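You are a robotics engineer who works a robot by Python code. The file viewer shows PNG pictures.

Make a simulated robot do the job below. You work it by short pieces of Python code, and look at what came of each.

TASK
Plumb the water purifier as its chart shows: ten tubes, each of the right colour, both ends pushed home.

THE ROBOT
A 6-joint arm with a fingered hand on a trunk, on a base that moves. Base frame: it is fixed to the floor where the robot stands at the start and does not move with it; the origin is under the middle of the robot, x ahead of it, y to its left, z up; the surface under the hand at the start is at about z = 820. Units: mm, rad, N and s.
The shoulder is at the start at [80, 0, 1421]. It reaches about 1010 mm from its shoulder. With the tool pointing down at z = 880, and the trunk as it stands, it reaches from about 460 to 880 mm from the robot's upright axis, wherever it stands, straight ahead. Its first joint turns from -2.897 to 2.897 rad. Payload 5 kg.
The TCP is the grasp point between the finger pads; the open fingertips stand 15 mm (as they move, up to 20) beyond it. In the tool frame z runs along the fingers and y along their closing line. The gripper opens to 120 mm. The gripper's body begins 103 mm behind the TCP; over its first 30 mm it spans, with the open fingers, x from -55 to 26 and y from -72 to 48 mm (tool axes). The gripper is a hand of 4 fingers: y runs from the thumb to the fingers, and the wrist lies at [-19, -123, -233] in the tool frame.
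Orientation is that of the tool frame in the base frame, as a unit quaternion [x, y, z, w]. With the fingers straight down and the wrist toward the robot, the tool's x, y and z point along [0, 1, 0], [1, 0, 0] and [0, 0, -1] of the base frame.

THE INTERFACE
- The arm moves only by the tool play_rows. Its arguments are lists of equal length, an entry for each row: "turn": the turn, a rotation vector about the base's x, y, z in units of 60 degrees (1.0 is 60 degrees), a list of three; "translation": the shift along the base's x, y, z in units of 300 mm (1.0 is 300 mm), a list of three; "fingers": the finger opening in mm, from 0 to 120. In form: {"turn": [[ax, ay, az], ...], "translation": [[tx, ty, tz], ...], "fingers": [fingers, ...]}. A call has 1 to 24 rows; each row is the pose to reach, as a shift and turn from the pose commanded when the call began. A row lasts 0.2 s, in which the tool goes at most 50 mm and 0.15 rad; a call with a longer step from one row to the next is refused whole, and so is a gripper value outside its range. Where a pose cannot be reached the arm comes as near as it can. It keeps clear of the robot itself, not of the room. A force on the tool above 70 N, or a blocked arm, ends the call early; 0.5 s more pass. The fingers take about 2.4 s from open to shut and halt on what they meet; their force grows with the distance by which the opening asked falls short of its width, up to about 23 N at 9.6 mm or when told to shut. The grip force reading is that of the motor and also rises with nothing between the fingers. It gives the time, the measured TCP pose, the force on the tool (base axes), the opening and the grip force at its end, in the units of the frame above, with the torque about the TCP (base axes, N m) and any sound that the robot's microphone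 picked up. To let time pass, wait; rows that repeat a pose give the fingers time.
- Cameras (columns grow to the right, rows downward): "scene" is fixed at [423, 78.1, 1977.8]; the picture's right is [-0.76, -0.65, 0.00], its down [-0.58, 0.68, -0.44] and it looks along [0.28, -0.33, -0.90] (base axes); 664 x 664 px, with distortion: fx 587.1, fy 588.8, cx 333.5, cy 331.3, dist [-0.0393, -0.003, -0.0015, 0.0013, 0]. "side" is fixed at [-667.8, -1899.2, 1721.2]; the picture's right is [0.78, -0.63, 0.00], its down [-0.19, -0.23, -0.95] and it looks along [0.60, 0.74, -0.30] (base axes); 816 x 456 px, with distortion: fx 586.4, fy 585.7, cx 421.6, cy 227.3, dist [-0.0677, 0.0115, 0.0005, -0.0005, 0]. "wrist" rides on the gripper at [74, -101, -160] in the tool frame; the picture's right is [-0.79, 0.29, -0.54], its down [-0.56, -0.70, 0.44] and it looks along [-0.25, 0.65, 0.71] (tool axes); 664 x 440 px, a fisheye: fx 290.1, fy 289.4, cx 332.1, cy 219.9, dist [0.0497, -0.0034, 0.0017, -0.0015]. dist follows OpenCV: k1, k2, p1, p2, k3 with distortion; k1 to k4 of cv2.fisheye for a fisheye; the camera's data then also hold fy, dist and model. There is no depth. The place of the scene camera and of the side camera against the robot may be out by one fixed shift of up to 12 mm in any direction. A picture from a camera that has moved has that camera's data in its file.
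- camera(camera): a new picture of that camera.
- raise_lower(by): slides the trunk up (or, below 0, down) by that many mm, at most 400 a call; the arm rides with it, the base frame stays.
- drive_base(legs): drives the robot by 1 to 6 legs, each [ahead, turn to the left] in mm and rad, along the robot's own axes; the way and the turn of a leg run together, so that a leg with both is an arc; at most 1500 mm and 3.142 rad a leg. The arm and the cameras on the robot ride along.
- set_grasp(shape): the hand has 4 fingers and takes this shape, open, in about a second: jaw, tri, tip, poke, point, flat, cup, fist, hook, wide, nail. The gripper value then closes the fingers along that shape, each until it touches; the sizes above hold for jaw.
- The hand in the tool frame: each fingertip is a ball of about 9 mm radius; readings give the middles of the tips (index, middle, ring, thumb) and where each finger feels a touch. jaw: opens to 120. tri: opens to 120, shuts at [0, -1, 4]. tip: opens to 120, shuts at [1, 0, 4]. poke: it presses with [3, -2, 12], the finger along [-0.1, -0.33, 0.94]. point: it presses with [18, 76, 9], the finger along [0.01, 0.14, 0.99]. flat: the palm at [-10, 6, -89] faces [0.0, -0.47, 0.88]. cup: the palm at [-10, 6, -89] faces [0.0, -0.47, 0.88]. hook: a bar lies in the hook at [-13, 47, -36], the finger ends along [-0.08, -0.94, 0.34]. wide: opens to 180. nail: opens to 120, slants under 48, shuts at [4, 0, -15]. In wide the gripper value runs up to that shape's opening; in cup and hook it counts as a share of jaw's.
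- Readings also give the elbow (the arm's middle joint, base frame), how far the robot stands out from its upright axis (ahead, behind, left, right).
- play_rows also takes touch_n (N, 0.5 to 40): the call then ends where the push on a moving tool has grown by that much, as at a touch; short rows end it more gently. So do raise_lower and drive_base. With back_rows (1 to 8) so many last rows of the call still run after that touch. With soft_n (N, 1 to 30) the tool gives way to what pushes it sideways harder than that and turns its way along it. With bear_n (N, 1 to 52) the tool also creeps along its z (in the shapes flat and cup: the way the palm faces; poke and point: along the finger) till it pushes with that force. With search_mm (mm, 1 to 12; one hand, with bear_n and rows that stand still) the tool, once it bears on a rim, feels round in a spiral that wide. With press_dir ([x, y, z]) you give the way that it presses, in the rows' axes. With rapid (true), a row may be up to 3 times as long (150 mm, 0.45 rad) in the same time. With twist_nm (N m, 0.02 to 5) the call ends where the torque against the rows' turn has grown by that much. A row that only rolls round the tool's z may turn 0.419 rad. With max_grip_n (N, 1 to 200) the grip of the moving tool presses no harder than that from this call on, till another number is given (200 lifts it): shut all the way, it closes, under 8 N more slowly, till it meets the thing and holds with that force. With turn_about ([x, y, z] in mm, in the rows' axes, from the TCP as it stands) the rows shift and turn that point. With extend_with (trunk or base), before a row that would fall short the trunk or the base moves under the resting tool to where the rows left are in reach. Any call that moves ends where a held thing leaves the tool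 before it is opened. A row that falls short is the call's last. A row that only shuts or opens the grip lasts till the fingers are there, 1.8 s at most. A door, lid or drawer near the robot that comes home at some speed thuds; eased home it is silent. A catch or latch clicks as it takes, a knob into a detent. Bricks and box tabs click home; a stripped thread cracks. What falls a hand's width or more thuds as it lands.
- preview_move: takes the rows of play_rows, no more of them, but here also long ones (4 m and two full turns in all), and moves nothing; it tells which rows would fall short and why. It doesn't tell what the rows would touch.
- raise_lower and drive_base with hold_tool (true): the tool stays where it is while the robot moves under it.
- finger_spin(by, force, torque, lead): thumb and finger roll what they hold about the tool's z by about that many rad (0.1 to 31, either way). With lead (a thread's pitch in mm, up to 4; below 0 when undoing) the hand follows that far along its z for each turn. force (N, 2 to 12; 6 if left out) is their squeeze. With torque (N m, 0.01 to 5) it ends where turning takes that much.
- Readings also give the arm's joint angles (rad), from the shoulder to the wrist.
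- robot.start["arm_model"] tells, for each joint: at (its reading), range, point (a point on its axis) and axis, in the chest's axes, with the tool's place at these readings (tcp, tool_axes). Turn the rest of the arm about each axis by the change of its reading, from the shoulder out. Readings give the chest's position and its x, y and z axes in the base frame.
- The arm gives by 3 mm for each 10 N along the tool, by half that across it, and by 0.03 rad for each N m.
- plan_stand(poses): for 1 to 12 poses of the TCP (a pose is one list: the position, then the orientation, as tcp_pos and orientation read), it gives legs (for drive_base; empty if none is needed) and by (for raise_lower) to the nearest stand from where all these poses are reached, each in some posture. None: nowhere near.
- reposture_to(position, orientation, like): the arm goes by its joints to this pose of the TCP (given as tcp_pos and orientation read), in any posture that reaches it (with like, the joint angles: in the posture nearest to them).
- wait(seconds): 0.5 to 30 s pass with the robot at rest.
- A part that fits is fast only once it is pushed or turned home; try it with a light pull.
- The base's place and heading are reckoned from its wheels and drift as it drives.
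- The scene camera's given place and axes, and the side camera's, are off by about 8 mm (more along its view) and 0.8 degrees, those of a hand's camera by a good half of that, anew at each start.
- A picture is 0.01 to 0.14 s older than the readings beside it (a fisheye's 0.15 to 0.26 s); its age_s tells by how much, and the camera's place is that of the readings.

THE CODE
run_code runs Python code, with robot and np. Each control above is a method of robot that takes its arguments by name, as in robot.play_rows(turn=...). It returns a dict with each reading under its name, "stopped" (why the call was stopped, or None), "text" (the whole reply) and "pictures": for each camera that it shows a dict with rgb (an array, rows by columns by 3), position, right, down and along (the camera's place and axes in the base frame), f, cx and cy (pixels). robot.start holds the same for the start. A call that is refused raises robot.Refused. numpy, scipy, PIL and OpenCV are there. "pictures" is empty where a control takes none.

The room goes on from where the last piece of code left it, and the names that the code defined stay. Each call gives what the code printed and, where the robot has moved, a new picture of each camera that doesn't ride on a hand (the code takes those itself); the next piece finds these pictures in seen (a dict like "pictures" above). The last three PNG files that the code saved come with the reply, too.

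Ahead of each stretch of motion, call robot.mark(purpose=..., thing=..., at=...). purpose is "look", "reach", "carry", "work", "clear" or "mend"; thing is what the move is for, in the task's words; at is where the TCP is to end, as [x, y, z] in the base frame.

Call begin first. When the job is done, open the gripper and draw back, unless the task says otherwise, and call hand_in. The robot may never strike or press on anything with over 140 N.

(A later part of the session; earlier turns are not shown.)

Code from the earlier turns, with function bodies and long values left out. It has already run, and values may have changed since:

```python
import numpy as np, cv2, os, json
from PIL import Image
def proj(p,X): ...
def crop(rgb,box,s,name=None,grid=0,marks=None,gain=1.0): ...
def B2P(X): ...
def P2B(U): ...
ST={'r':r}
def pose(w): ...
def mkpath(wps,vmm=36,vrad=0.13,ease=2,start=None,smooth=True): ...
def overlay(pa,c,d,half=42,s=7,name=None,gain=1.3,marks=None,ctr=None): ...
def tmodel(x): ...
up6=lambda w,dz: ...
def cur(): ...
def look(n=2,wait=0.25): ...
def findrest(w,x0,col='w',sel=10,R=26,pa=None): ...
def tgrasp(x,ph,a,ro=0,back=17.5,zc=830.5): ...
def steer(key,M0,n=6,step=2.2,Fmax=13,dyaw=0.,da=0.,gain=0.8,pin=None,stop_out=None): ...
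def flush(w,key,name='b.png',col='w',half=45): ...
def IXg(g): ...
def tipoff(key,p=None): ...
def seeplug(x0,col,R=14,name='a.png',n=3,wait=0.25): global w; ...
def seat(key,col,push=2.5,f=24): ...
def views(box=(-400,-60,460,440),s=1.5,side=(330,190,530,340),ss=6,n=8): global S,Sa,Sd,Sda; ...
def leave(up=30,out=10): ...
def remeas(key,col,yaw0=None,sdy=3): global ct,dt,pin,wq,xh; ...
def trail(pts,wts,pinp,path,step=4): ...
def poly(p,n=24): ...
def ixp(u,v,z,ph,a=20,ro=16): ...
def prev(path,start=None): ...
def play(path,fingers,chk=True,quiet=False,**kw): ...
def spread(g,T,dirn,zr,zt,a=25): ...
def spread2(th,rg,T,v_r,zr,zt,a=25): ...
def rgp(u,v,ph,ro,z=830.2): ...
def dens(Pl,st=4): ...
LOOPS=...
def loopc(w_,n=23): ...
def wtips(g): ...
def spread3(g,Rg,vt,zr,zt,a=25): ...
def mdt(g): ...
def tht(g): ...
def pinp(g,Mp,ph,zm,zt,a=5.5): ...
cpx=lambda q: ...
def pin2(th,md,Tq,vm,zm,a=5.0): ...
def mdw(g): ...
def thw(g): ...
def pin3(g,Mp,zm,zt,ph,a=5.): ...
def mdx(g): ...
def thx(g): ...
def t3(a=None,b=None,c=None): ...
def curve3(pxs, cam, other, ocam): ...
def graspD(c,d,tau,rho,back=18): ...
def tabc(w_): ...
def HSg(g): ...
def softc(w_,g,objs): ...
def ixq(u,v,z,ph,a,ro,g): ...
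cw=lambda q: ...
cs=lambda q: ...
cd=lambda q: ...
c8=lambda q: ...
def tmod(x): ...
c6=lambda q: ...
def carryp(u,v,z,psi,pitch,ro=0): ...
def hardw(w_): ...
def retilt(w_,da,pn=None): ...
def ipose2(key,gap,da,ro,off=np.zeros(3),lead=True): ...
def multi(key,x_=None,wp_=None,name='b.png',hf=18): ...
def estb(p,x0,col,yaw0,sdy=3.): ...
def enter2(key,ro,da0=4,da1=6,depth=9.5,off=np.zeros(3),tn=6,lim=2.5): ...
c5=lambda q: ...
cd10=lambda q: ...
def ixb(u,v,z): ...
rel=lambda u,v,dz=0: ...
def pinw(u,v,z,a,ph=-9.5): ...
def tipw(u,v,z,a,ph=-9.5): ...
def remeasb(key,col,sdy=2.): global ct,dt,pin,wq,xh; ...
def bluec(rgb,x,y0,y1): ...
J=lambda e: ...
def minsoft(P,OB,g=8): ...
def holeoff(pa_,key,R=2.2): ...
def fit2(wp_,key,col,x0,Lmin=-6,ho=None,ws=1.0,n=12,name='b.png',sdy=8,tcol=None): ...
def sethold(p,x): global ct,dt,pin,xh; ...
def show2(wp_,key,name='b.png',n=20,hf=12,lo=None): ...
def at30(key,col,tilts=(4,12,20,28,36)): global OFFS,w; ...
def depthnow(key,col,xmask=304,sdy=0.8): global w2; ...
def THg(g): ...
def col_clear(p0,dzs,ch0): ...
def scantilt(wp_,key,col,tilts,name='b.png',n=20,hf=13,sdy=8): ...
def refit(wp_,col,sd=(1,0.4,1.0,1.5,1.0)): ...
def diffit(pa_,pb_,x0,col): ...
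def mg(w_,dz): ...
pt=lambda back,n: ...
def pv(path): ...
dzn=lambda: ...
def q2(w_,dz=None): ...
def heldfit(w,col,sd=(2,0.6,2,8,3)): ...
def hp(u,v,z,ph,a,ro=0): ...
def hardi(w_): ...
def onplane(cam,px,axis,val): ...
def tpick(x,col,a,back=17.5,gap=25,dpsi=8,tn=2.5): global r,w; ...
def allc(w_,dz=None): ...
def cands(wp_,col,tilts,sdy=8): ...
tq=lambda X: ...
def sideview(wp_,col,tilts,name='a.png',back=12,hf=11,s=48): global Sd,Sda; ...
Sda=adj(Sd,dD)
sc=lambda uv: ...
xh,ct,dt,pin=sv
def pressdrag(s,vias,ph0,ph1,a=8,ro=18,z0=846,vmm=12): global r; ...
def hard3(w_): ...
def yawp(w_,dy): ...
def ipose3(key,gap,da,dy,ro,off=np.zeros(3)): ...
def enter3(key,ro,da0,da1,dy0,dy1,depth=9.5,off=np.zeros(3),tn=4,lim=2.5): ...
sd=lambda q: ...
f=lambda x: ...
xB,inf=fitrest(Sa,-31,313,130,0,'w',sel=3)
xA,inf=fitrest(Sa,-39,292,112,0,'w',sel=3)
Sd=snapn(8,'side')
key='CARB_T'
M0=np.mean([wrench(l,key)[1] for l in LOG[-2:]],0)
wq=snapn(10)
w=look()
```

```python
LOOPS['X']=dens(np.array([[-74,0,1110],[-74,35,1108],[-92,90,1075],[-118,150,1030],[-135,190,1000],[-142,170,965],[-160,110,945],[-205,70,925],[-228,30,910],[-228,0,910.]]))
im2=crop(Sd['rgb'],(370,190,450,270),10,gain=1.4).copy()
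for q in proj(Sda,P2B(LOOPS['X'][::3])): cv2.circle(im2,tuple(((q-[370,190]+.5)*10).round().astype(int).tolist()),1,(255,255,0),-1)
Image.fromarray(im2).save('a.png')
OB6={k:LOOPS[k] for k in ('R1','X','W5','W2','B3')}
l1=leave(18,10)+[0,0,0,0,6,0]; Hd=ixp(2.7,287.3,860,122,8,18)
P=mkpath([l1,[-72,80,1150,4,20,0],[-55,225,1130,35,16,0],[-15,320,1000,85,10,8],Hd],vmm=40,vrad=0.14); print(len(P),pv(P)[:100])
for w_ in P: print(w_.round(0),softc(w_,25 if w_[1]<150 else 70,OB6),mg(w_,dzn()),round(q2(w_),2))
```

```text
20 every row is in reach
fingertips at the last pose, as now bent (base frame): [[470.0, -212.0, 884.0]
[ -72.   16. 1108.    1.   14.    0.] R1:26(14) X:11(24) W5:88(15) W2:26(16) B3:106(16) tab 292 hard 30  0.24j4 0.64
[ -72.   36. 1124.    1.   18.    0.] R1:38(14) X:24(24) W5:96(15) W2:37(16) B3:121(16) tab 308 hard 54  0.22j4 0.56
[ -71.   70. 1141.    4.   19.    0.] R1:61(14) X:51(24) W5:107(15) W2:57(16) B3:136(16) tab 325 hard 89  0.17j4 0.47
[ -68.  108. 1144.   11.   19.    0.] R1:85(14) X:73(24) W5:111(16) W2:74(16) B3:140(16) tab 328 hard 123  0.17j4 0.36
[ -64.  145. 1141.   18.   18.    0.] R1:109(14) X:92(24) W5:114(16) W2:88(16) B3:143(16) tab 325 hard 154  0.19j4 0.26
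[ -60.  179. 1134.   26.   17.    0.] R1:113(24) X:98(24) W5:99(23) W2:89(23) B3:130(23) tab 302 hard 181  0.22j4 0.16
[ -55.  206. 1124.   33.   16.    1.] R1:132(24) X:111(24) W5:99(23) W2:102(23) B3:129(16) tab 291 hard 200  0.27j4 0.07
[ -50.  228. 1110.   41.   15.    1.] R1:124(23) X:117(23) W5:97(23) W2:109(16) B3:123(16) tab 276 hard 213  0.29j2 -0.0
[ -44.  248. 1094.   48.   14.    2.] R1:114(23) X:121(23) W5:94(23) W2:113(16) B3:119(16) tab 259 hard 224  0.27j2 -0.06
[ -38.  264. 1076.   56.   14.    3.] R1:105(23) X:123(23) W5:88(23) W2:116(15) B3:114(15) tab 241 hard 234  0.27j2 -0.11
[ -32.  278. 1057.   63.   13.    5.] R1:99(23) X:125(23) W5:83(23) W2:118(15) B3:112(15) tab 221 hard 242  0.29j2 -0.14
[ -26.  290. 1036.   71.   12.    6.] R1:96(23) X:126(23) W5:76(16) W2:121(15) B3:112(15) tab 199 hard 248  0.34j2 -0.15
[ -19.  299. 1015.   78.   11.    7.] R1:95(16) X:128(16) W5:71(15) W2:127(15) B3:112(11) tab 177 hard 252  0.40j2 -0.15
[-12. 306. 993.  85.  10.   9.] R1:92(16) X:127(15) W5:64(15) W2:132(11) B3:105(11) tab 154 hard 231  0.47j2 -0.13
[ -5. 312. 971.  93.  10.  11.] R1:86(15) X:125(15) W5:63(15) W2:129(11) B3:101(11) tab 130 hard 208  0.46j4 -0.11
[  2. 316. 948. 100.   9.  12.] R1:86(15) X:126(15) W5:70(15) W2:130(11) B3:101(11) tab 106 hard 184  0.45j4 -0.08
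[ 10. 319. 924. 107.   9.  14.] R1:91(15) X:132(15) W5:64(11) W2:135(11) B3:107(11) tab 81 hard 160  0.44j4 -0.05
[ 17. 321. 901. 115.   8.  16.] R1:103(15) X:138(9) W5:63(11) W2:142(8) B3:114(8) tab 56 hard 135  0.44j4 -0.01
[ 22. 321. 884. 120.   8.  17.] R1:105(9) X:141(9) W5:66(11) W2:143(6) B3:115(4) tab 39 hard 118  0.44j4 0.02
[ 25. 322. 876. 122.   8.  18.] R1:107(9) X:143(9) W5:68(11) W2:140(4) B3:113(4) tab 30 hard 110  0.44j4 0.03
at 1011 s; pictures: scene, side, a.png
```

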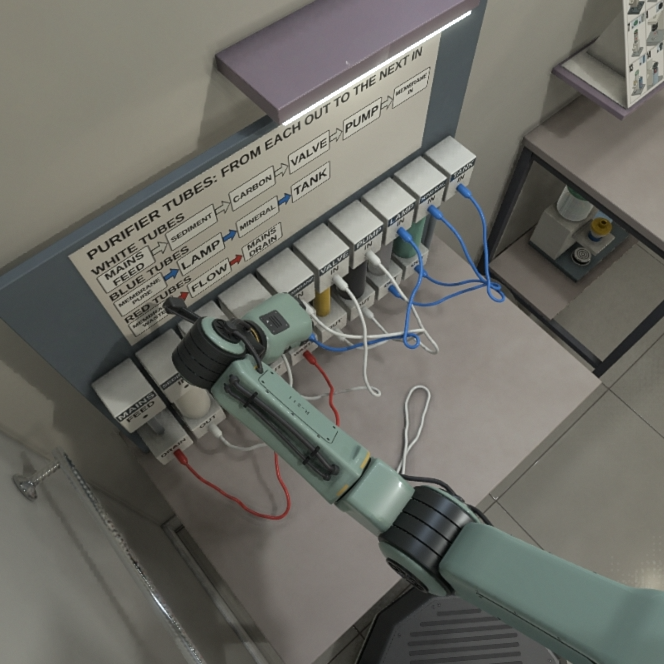

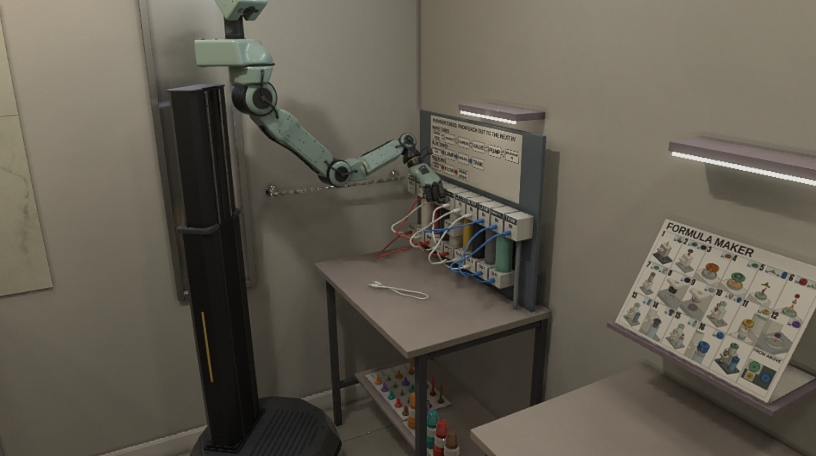

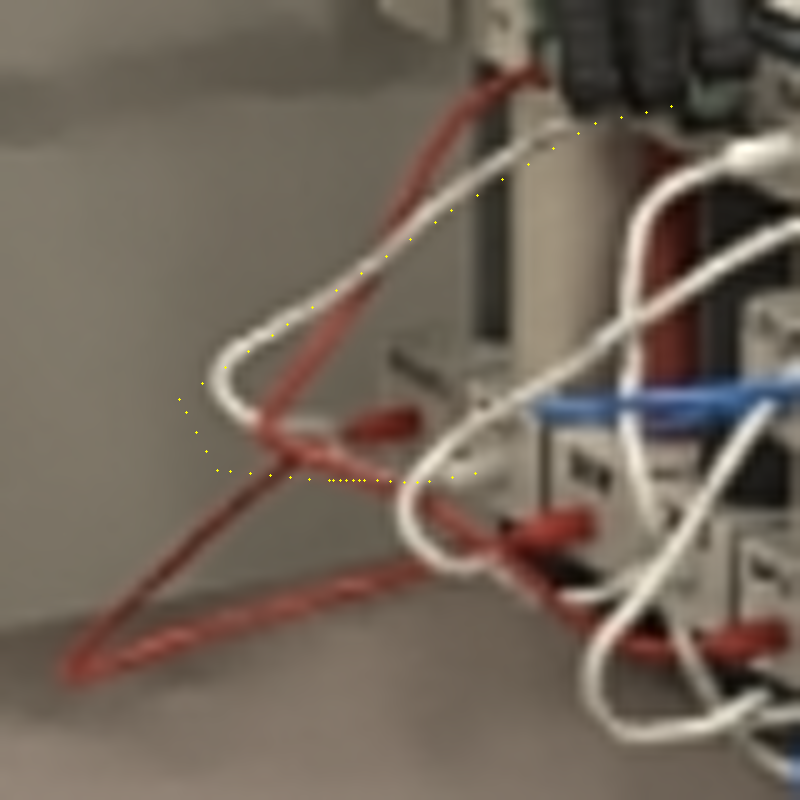

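```python
print(np.round(cur(),1)); print(np.round(ST['cmd'],1)); print(len(P)); 
for p in P: print(np.round(p,1))
print(pv(P))
```

```text
[ -72.1    9.2 1099.6    0.6   11.9    0.1]
[ -72.1    9.2 1099.6    0.6   11.9    0.1]
20
[ -72.1   16.5 1107.8    0.7   14.4    0.1]
[ -72.    36.1 1123.9    1.4   17.9    0. ]
[ -71.4   70.2 1140.6    4.2   19.3    0. ]
[ -68.3  108.1 1143.7   10.5   19.     0. ]
[ -64.3  145.5 1140.9   18.    18.2    0. ]
[ -59.9  178.7 1134.4   25.6   17.2    0.1]
[ -55.   205.8 1123.6   33.2   16.3    0.6]
[ -49.7  228.4 1109.8   40.7   15.3    1.4]
[ -44.2  247.6 1093.7   48.3   14.4    2.3]
[ -38.4  264.1 1075.8   55.8   13.5    3.3]
[ -32.4  278.3 1056.5   63.2   12.6    4.5]
[ -26.1  289.9 1036.2   70.6   11.8    5.9]
[ -19.4  299.1 1015.    78.    11.1    7.3]
[-12.5 306.4 993.2  85.4  10.5   8.9]
[ -5.3 312.  970.7  92.8   9.9  10.6]
[  2.  316.2 947.7 100.1   9.3  12.4]
[  9.5 319.1 924.3 107.4   8.9  14.2]
[ 17.2 320.9 900.5 114.7   8.4  16.1]
[ 22.4 321.5 884.5 119.6   8.1  17.3]
[ 25.  321.6 876.4 122.    8.   18. ]
every row is in reach
fingertips at the last pose, as now bent (base frame): [[470.0, -212.0, 884.0], [468.0, -236.0, 931.0], [477.0, -257.0, 938.0], [432.0, -231.0, 899.0]]
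at 1011 s; pictures: scene, side
```

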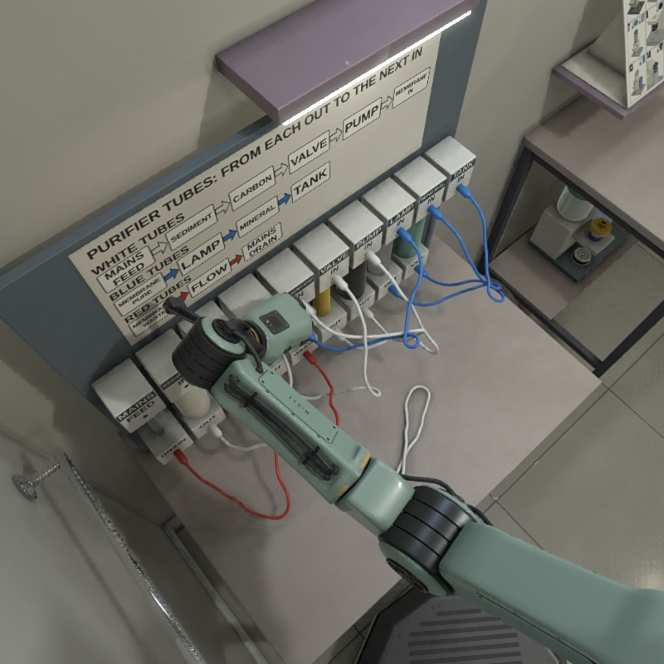

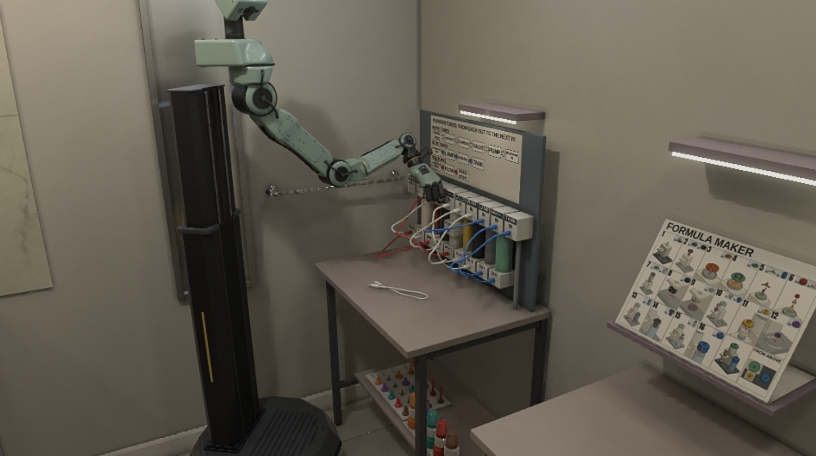

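```python
robot.mark(purpose="reach", thing="last white tube", at=[float(x) for x in pose(P[-1])[0]])
F=[25]*5+[35,45,55,65]+[70]*11
r=play(P,F)
w=look(3)
t,Rm=pose(w['true']); T=np.array(w['r']['fingertips']); print('tips',[B2P(t+Rm@x).round(1) for x in T[[0,3]]])
Image.fromarray(w['rgb'].astype(np.uint8)).resize((1328,880),Image.LANCZOS).save('a.png')
views(box=(-200,140,250,440),s=2.5)
```

```text
rows 20 ik True margin (0.17, 4, 3) hard (30.0, 7, 'front', 0) fingers (13.9, 16, 'front', 0) dq 0.20 q_end [ 0.58  0.03  1.62  0.34 -1.56 -0.93]
t1015.5 at [ 28.1 319.4 876.3 122.5   7.8  18.2] F [-0.3 -0.7  0.2] gap 70.2 grip 0.1 tips [0.3, 43.0, 2.3] [-0.2, -45.5, 1.3] {'stops so far': '1, the hardest at 90 N'}
true [ 25.4 320.8 875.5 122.8   8.1  18.2] cmd [ 25.  321.6 876.4 122.    8.   18. ] holes 0
tips [array([  3.1, 287.3, 860. ]), array([ 49.1, 357.4, 888.4])]
at 1015 s; pictures: scene, side, a.png, b.png, c.png
```

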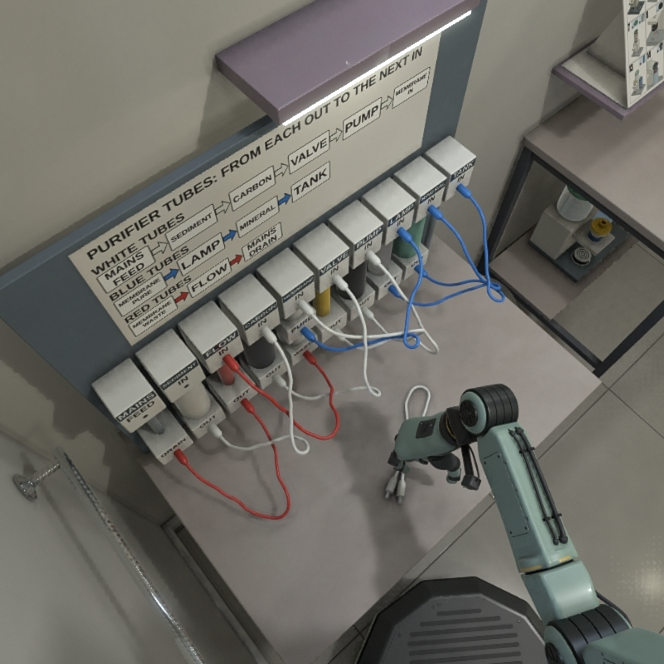

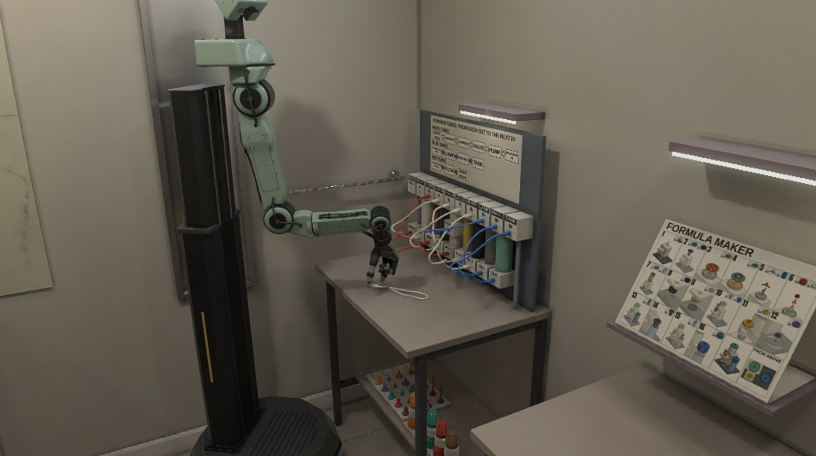

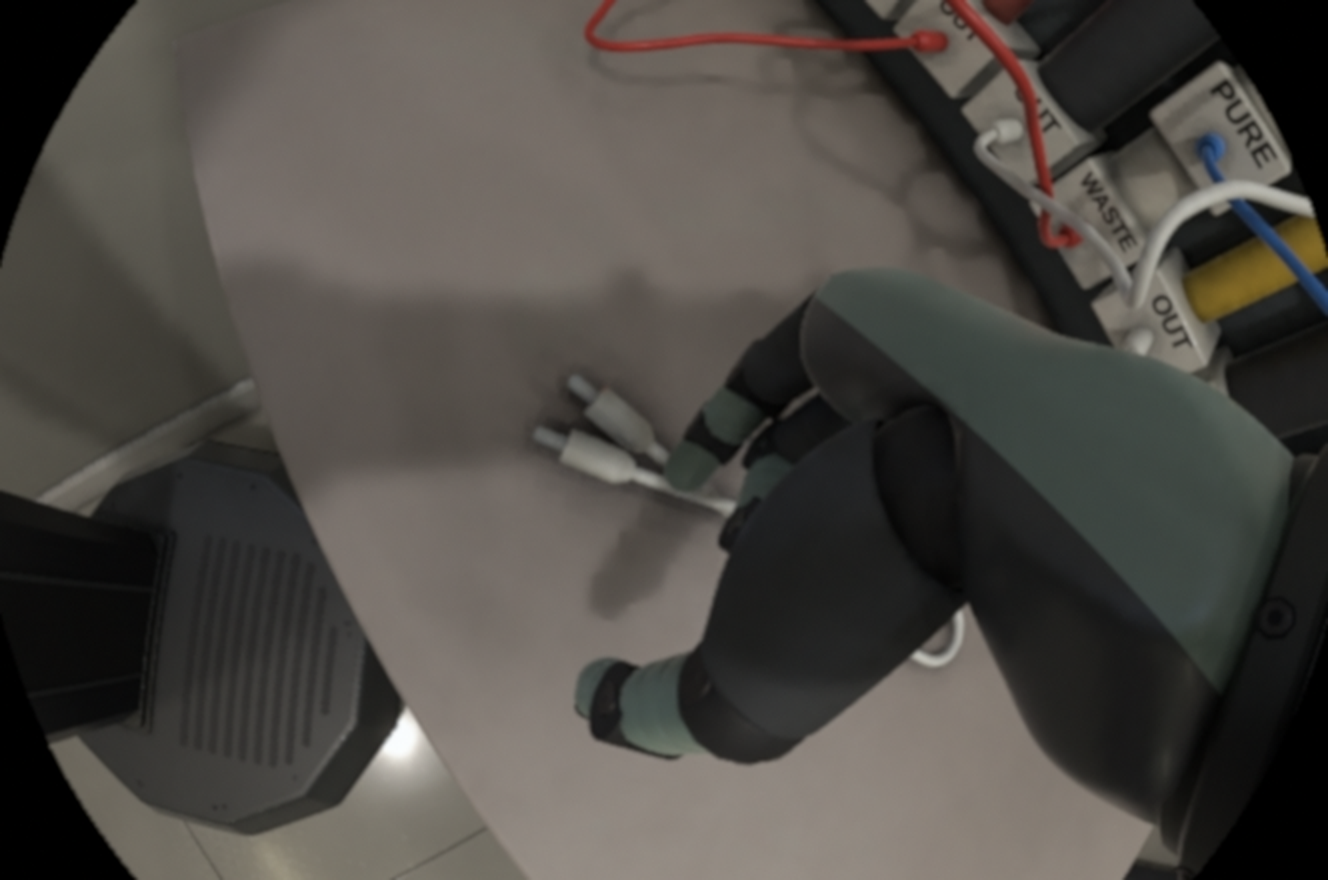

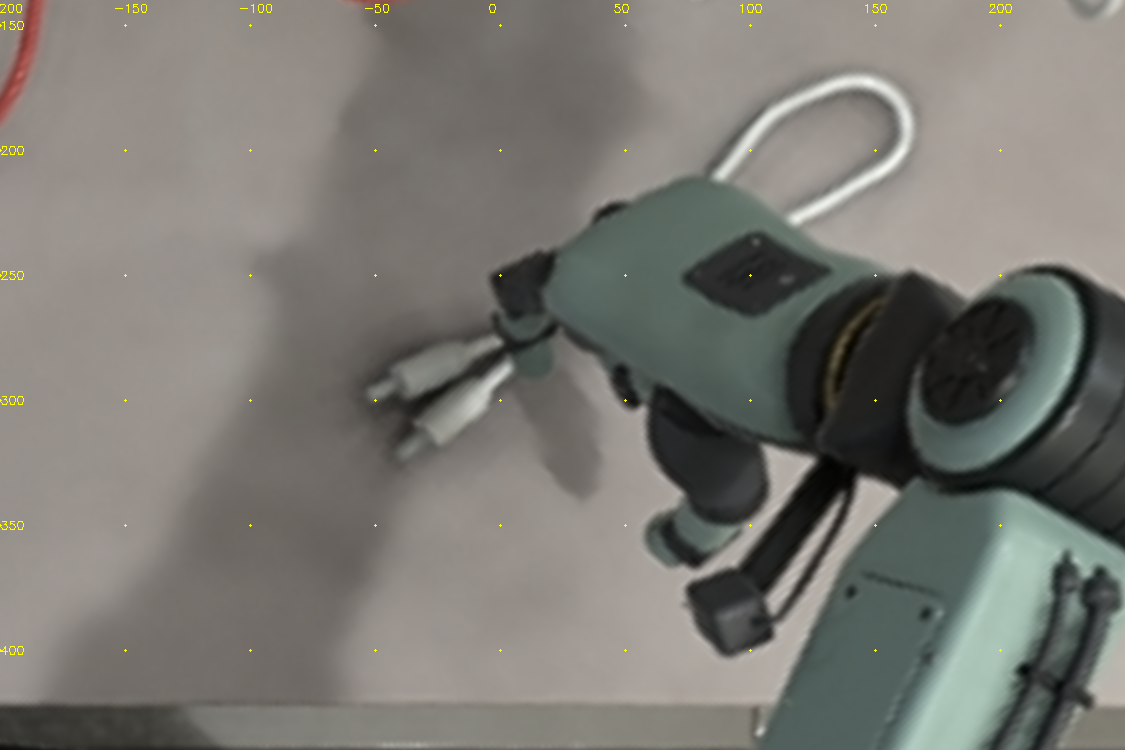

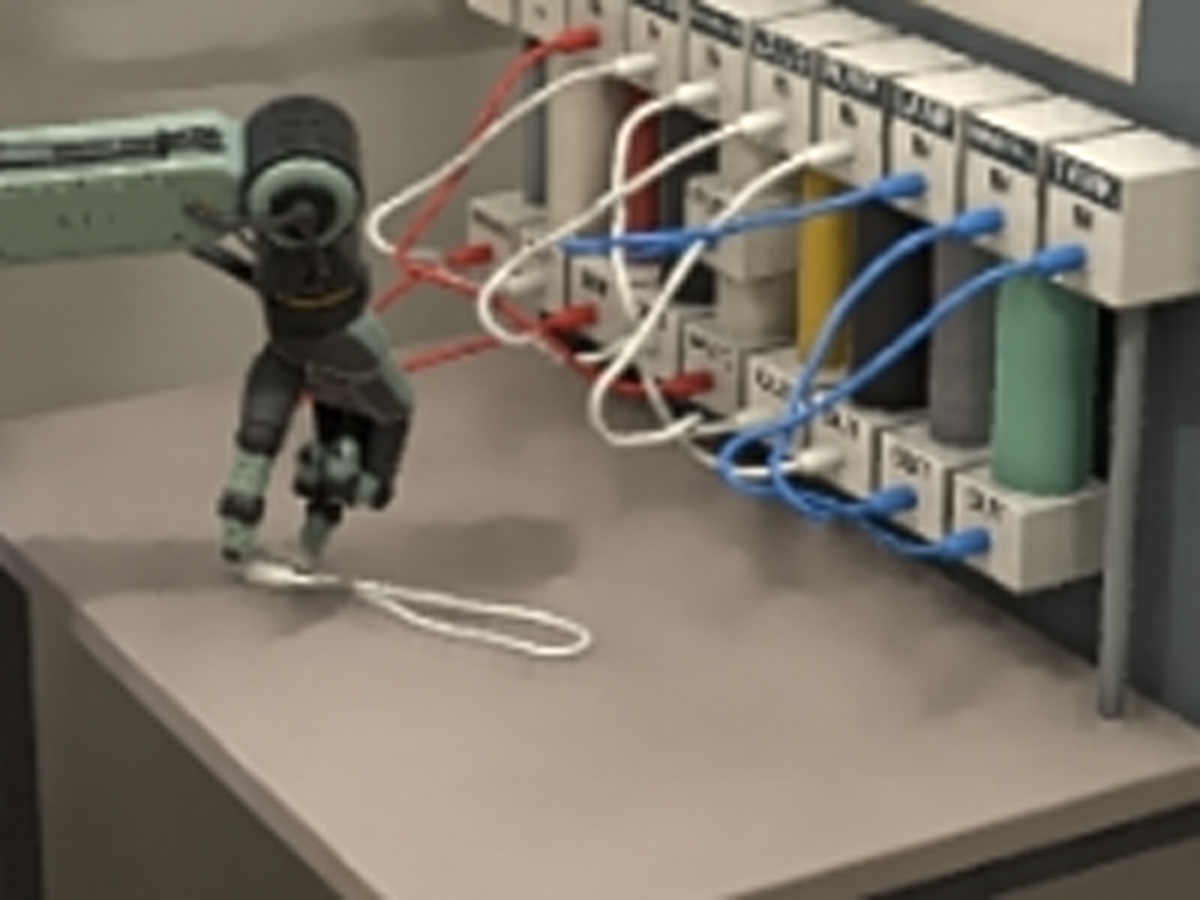

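```python
print(xA,xB)
xB2=findrest(w,xB,col='w',R=6,sel=3); xA2=findrest(w,xA,col='w',R=6,sel=3); print(xB2,xA2)
overlay(w['cam'],*tmodel(xB2),name='a.png',gain=1.5,half=70,s=6)
overlay(w['cam'],*tmodel(xA2),name='b.png',gain=1.5,half=70,s=6)
```

```text
[-37.8  291.68 827.3  114.73  -0.1 ] [-31.38 311.76 827.3  125.73  -0.  ]
plug [-32.  314.4 827.3 129.   -0.5] score 25.8 0.58 81.0
plug [-43.7 294.1 827.6 112.6   0.6] score 24.1 0.76 68.0
[-31.97 314.36 827.33 129.03  -0.53] [-43.7  294.05 827.59 112.6    0.64]
at 1015 s; pictures: a.png, b.png
```

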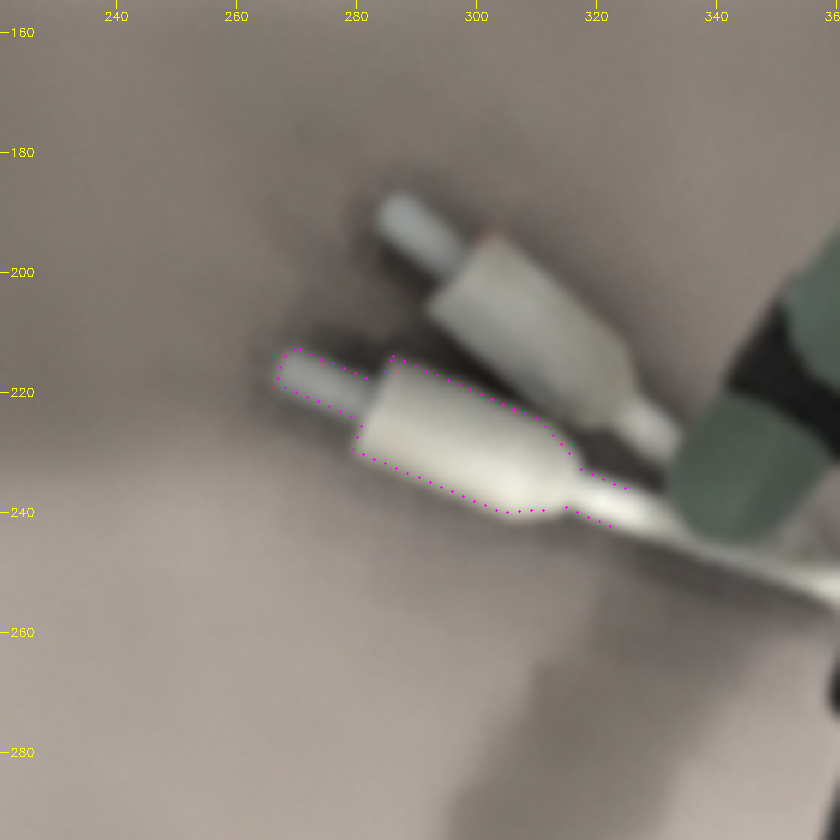

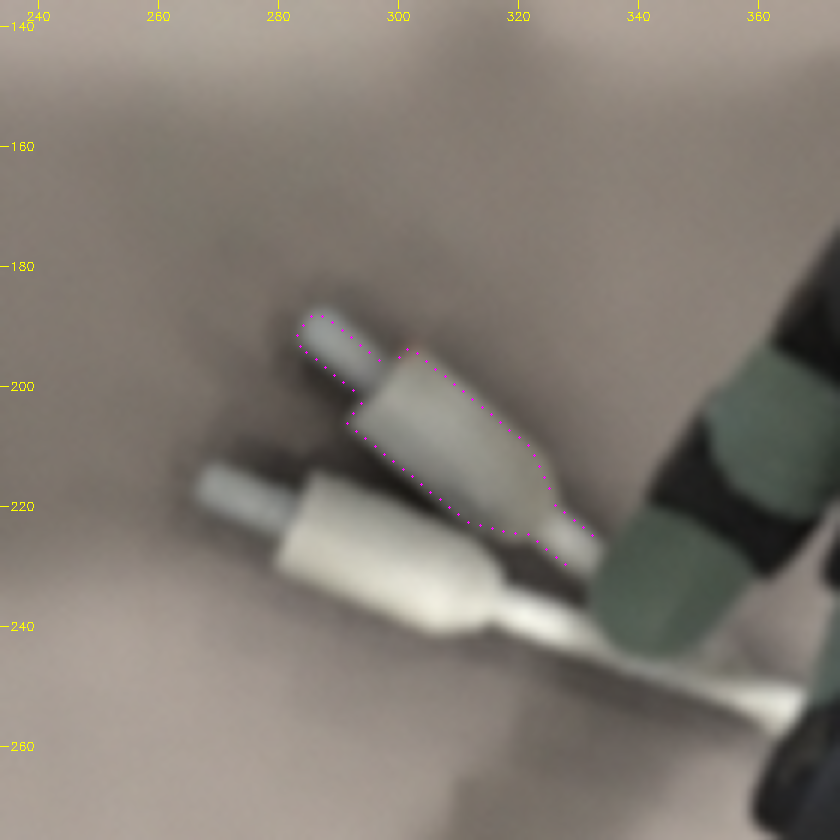

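```python
robot.mark(purpose="work", thing="last white tube (slide its plug clear of the other)", at=[float(x) for x in pose(ixp(33,334,833,138,8,18))[0]])
z=pressdrag((0.9,288.4),[(16,311),(33,335)],122,138)
w=look(3)
Image.fromarray(crop(w['rgb'],(180,100,480,330),4,gain=1.5)).save('a.png')
views(box=(-200,140,250,440),s=2.5,side=None)
```

```text
t1017.9 at [ 23.9 320.3 854.  122.5   7.8  18. ] F [1.2 0.4 2.5] gap 70.5 grip 0.1 tips [0.2, 42.9, 3.6] [-0.2, -45.5, 1.3] STOP stopped in row 9: the force on the tool changed by as much as was asked; the commanded pose now lies on the ro {'stops so far': '1, the hardest at 90 N'}
tip z 837.4 stopped True
t1019.7 at [ 65.5 361.  853.  137.6   7.9  17.8] F [ 0.4 -1.5  2.4] gap 70.5 grip 0.0 tips [0.0, 43.9, 2.5] [-0.2, -45.5, 1.3] {'stops so far': '1, the hardest at 90 N'}
true [ 64.4 361.1 851.3 137.9   8.2  17.8] cmd [ 63.9 361.9 852.2 138.    8.   18. ] holes 0
at 1020 s; pictures: scene, side, a.png, b.png
```

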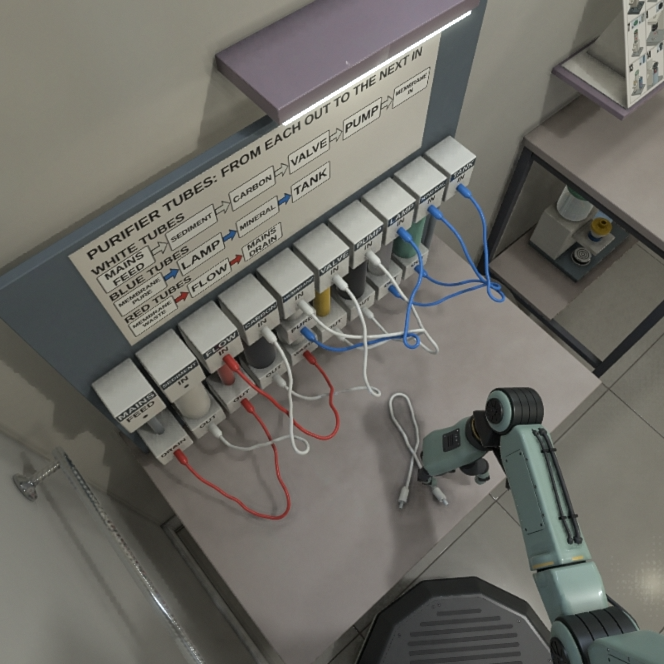

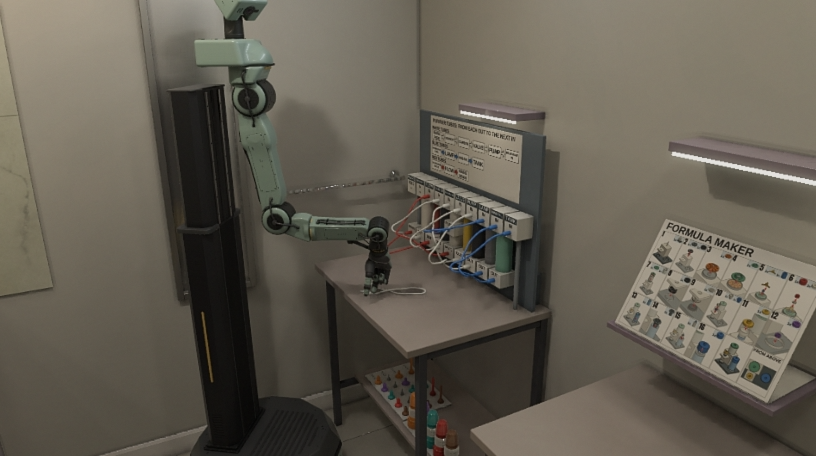

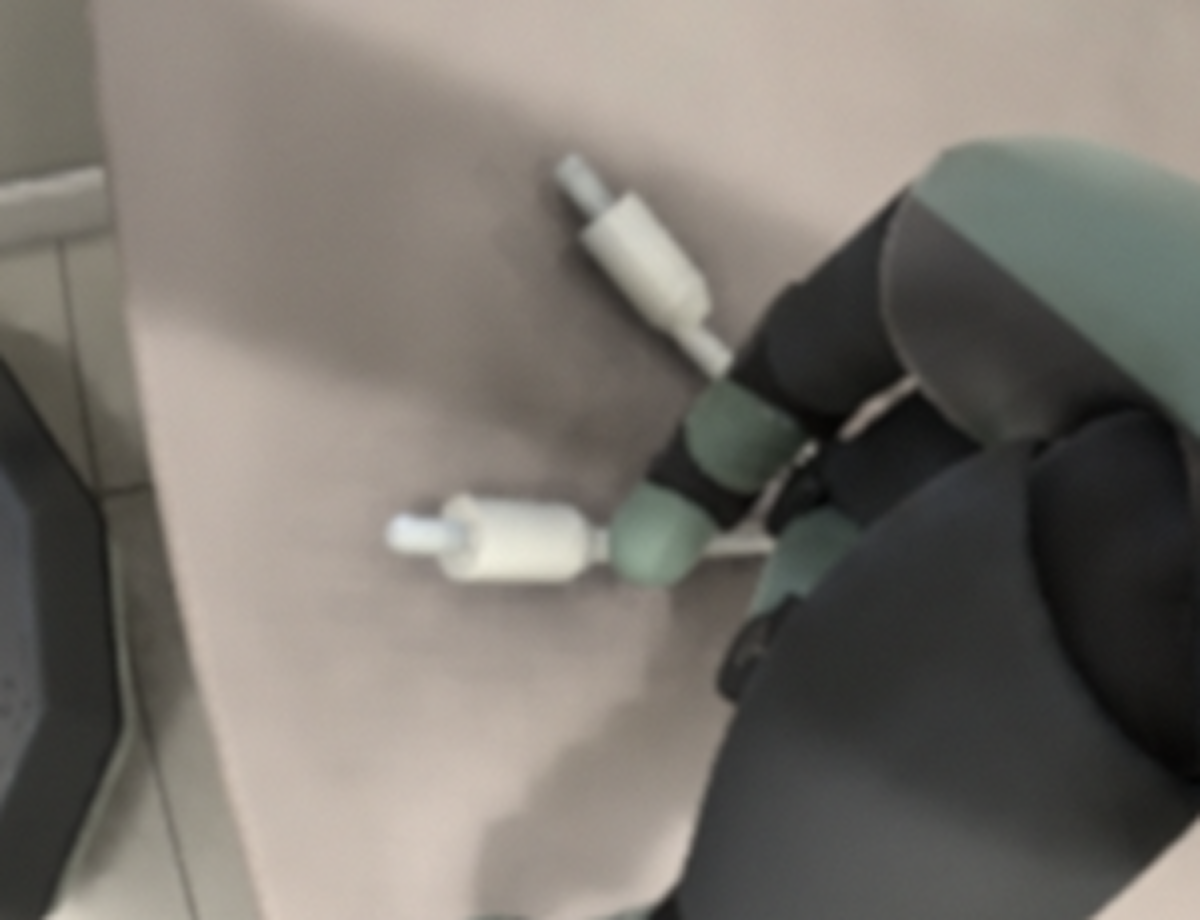

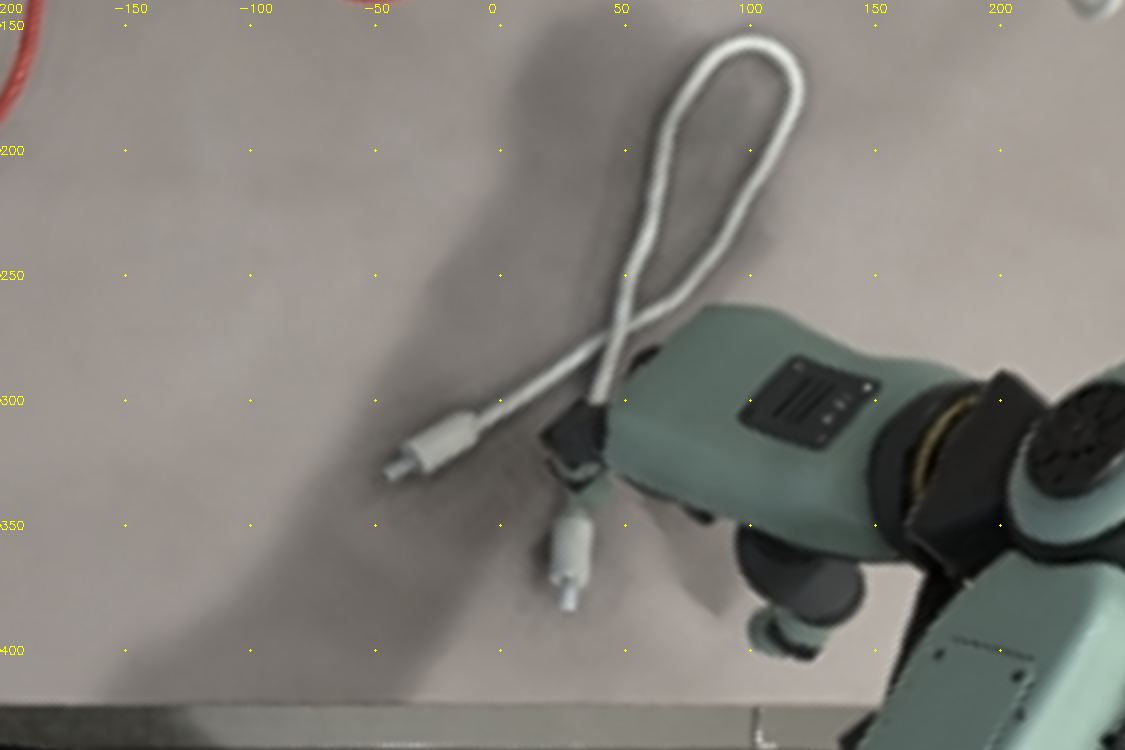

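```python
xA3=findrest(w,np.array([-36,323,827.3,123,0]),col='w',R=10,sel=3)
```

```text
plug [-37.8 319.5 827.8 113.8   1. ] score 25.5 0.76 80.0
at 1020 s; pictures: none, as the robot has not moved
```

```python
c,d=tmodel(xA3); Ua=B2P(np.array([c+12*d,c-28*d]))
OBA={'Aplug':dens(Ua),'Acord':dens([Ua[1],(5,297,824),(45,272,824),(75,258,824)])}
for psi in (170,175):
  for dp in (5,10,15):
    for a in (25,32):
        g=tgrasp(np.array([28,373,827.3,psi,0]),psi-dp,a,0)
        print(psi,dp,a,softc(g,25,OBA),mg(g,130),round(q2(g),2))
```

```text
170 5 25 Aplug:11(20) Acord:2(20) tab -2 hard 40  0.26j4 0.37
170 5 32 Aplug:9(17) Acord:-4(20) tab -2 hard 31  0.31j4 0.51
170 10 25 Aplug:12(17) Acord:2(20) tab -2 hard 40  0.27j4 0.34
170 10 32 Aplug:10(17) Acord:-4(20) tab -2 hard 31  0.30j4 0.47
170 15 25 Aplug:14(17) Acord:3(20) tab -2 hard 40  0.29j4 0.31
170 15 32 Aplug:12(17) Acord:-3(20) tab -2 hard 31  0.30j4 0.43
175 5 25 Aplug:5(20) Acord:0(20) tab -2 hard 40  0.25j4 0.39
175 5 32 Aplug:3(20) Acord:-5(20) tab -2 hard 31  0.33j4 0.55
175 10 25 Aplug:10(20) Acord:1(20) tab -2 hard 40  0.26j4 0.36
175 10 32 Aplug:8(20) Acord:-4(20) tab -2 hard 31  0.31j4 0.5
175 15 25 Aplug:12(17) Acord:2(20) tab -2 hard 40  0.27j4 0.33
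175 15 32 Aplug:9(17) Acord:-4(20) tab -2 hard 31  0.30j4 0.46
at 1020 s; pictures: none, as the robot has not moved
```

```python
x0=np.array([28,373,827.3,172,0.])
H=up6(tgrasp(x0,162,22,0),24)
c0=cur()
P=mkpath([up6(c0,18),up6((c0+H)/2,20),H],vmm=14,vrad=0.11,ease=1)
print(pv(P),len(P))
for p in P:
    t,Rm=pose(p); print(np.round(p,1), B2P(t+Rm@IXg(70)).round(0), B2P(t+Rm@IXg(25)).round(0))
```

```text
every row is in reach
fingertips at the last pose, as now bent (base frame): [[428.0, -182.0, 835.0], [436.0, -239.0, 885.0], [455.0, -254.0, 886.0], [389.0, -262.0, 836.0]] 7
[ 63.5 361.8 858.7 138.3   8.1  17.8] [ 32. 335. 842.] [ 44. 346. 867.]
[ 58.2 361.2 867.9 141.8  10.2  15.1] [ 25. 336. 854.] [ 38. 347. 877.]
[ 51.4 360.3 865.9 146.5  12.9  11.6] [ 15. 338. 854.] [ 31. 347. 877.]
[ 44.7 359.5 860.  151.   15.6   8.2] [  6. 340. 851.] [ 24. 348. 872.]
[ 38.1 358.7 852.1 155.5  18.2   4.9] [ -2. 342. 846.] [ 18. 348. 865.]
[ 31.7 357.9 843.1 159.8  20.7   1.6] [-10. 344. 839.] [ 12. 349. 858.]
[ 28.5 357.5 838.4 162.   22.    0. ] [-14. 345. 836.] [  9. 349. 854.]
at 1020 s; pictures: scene, side
```

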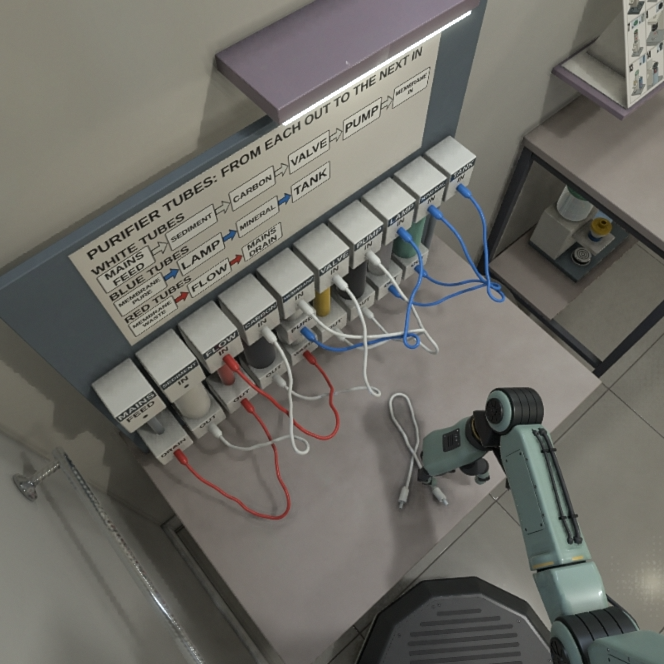

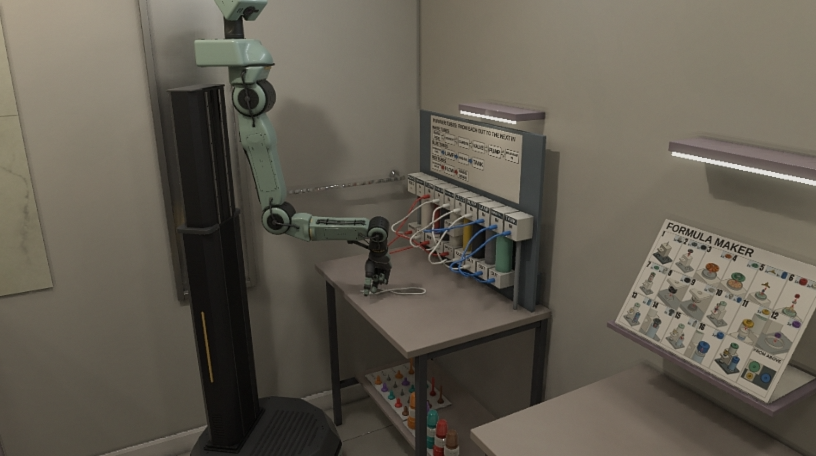

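```python
robot.mark(purpose="reach", thing="last white tube's first plug", at=[float(x) for x in pose(tgrasp(x0,162,22,0))[0]])
r=play(P,[70,58,46,36,25,25,25],chk=False)
x=seeplug(x0,'w',R=16)
views(box=(-200,140,250,440),s=2.5,side=None)
```

```text
t1021.7 at [ 28.3 359.1 837.4 161.6  21.9   0.1] F [ 1.8  0.1 -0.1] gap 26.8 grip 0.0 tips [3.9, 20.9, -14.8] [4.1, -23.5, -16.7] {'stops so far': '1, the hardest at 90 N'}
true [ 27.2 359.8 836.8 161.8  21.9   0. ] cmd [ 28.5 357.5 838.4 162.   22.    0. ] holes 0
tips [array([  8. , 351.5, 852. ]), array([ 50.3, 364.9, 853.9])]
plug [ 19.9 372.6 827.4 165.2  -0.9] score 22.2 0.7 80.0
in tool (back,y,h,tilt,yaw) [16.9  5.3 25.3 22.8 -3.4]
at 1022 s; pictures: scene, side, a.png, b.png
```

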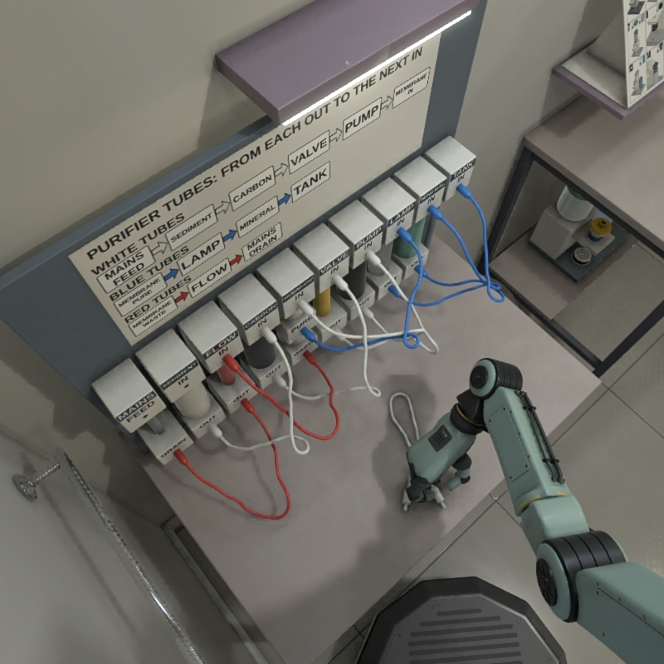

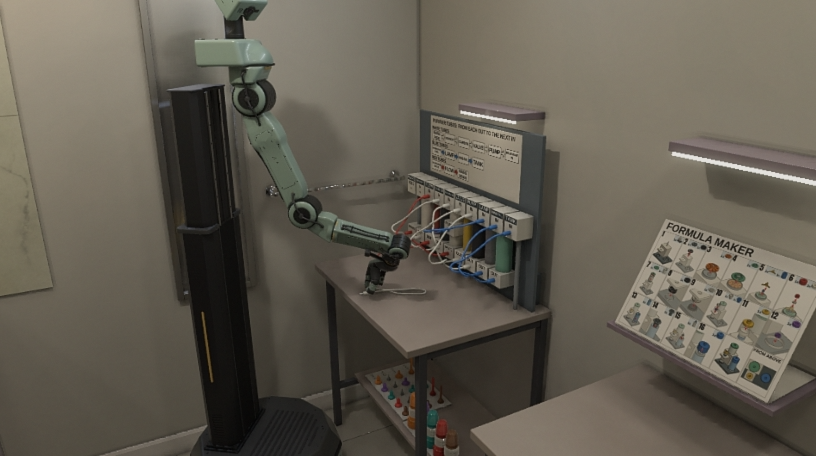

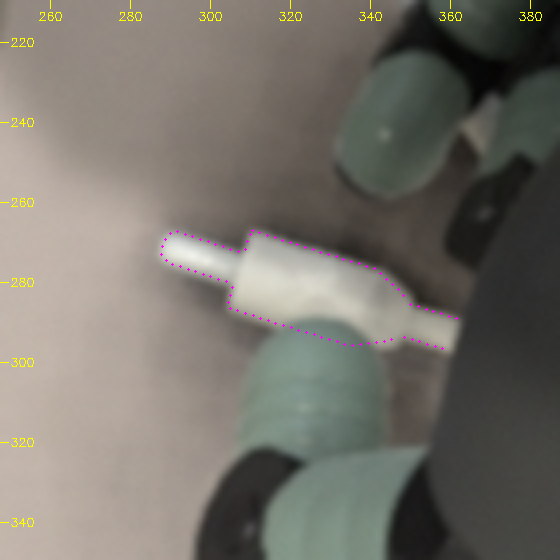

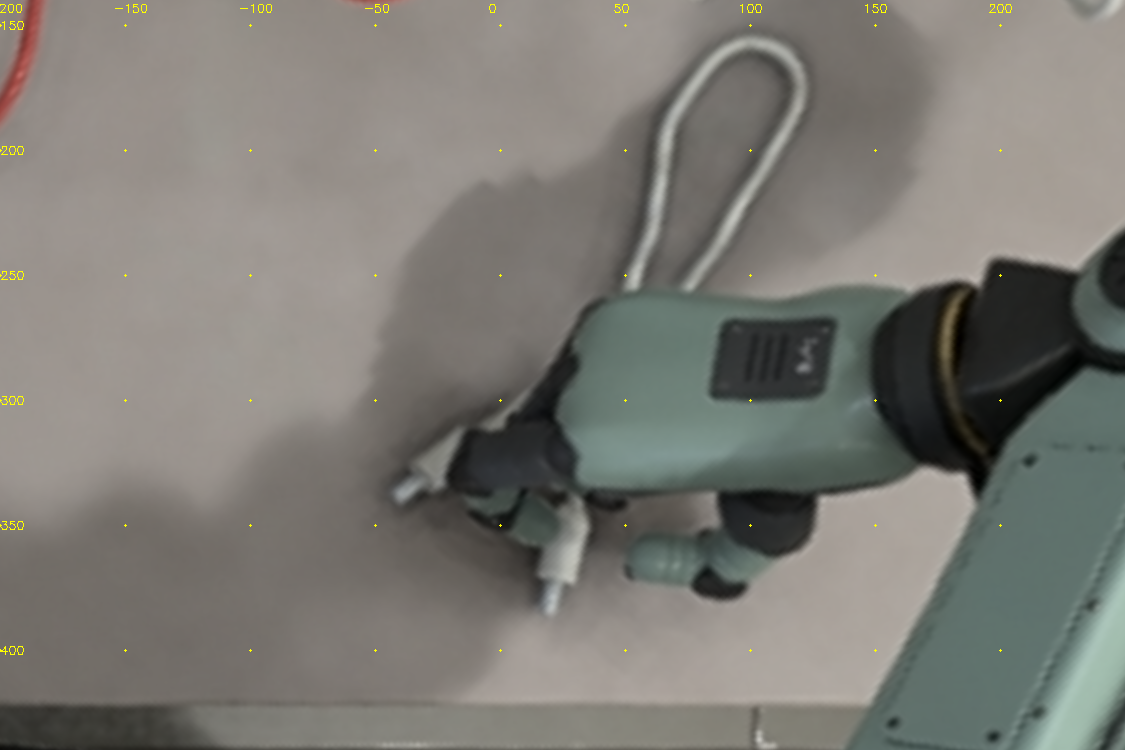

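```python
xB=x.copy()
Image.fromarray(crop(w['rgb'],(220,120,440,320),5,gain=1.8)).save('a.png')
try:
    xA3=findrest(w,np.array([-33,329,827.3,130,0]),col='w',R=10,sel=3)
    overlay(w['cam'],*tmodel(xA3),name='b.png',gain=1.8,half=70,s=6)
except Exception as e: print(e)
print(np.round(HSg(25)[12:],0))
```

```text
plug [-25.2 330.4 827.3 143.   -0. ] score 5.4 0.63 10.0
[[  3. -52. -95.  22.]
 [  2. -48. -60.  16.]
 [  0. -42. -18.  12.]
 [  4.  58. -44.  12.]
 [  2.  40. -17.  10.]
 [-14.  38. -42.  11.]
 [-13.  12. -38.  10.]
 [-12.  -4. -50.   9.]
 [-36.  36. -44.  11.]
 [-35.   8. -45.  10.]
 [-34.  -8. -62.   9.]
 [  4.  22. -15.   9.]
 [  0. -22. -15.   9.]]
at 1022 s; pictures: a.png, b.png
```

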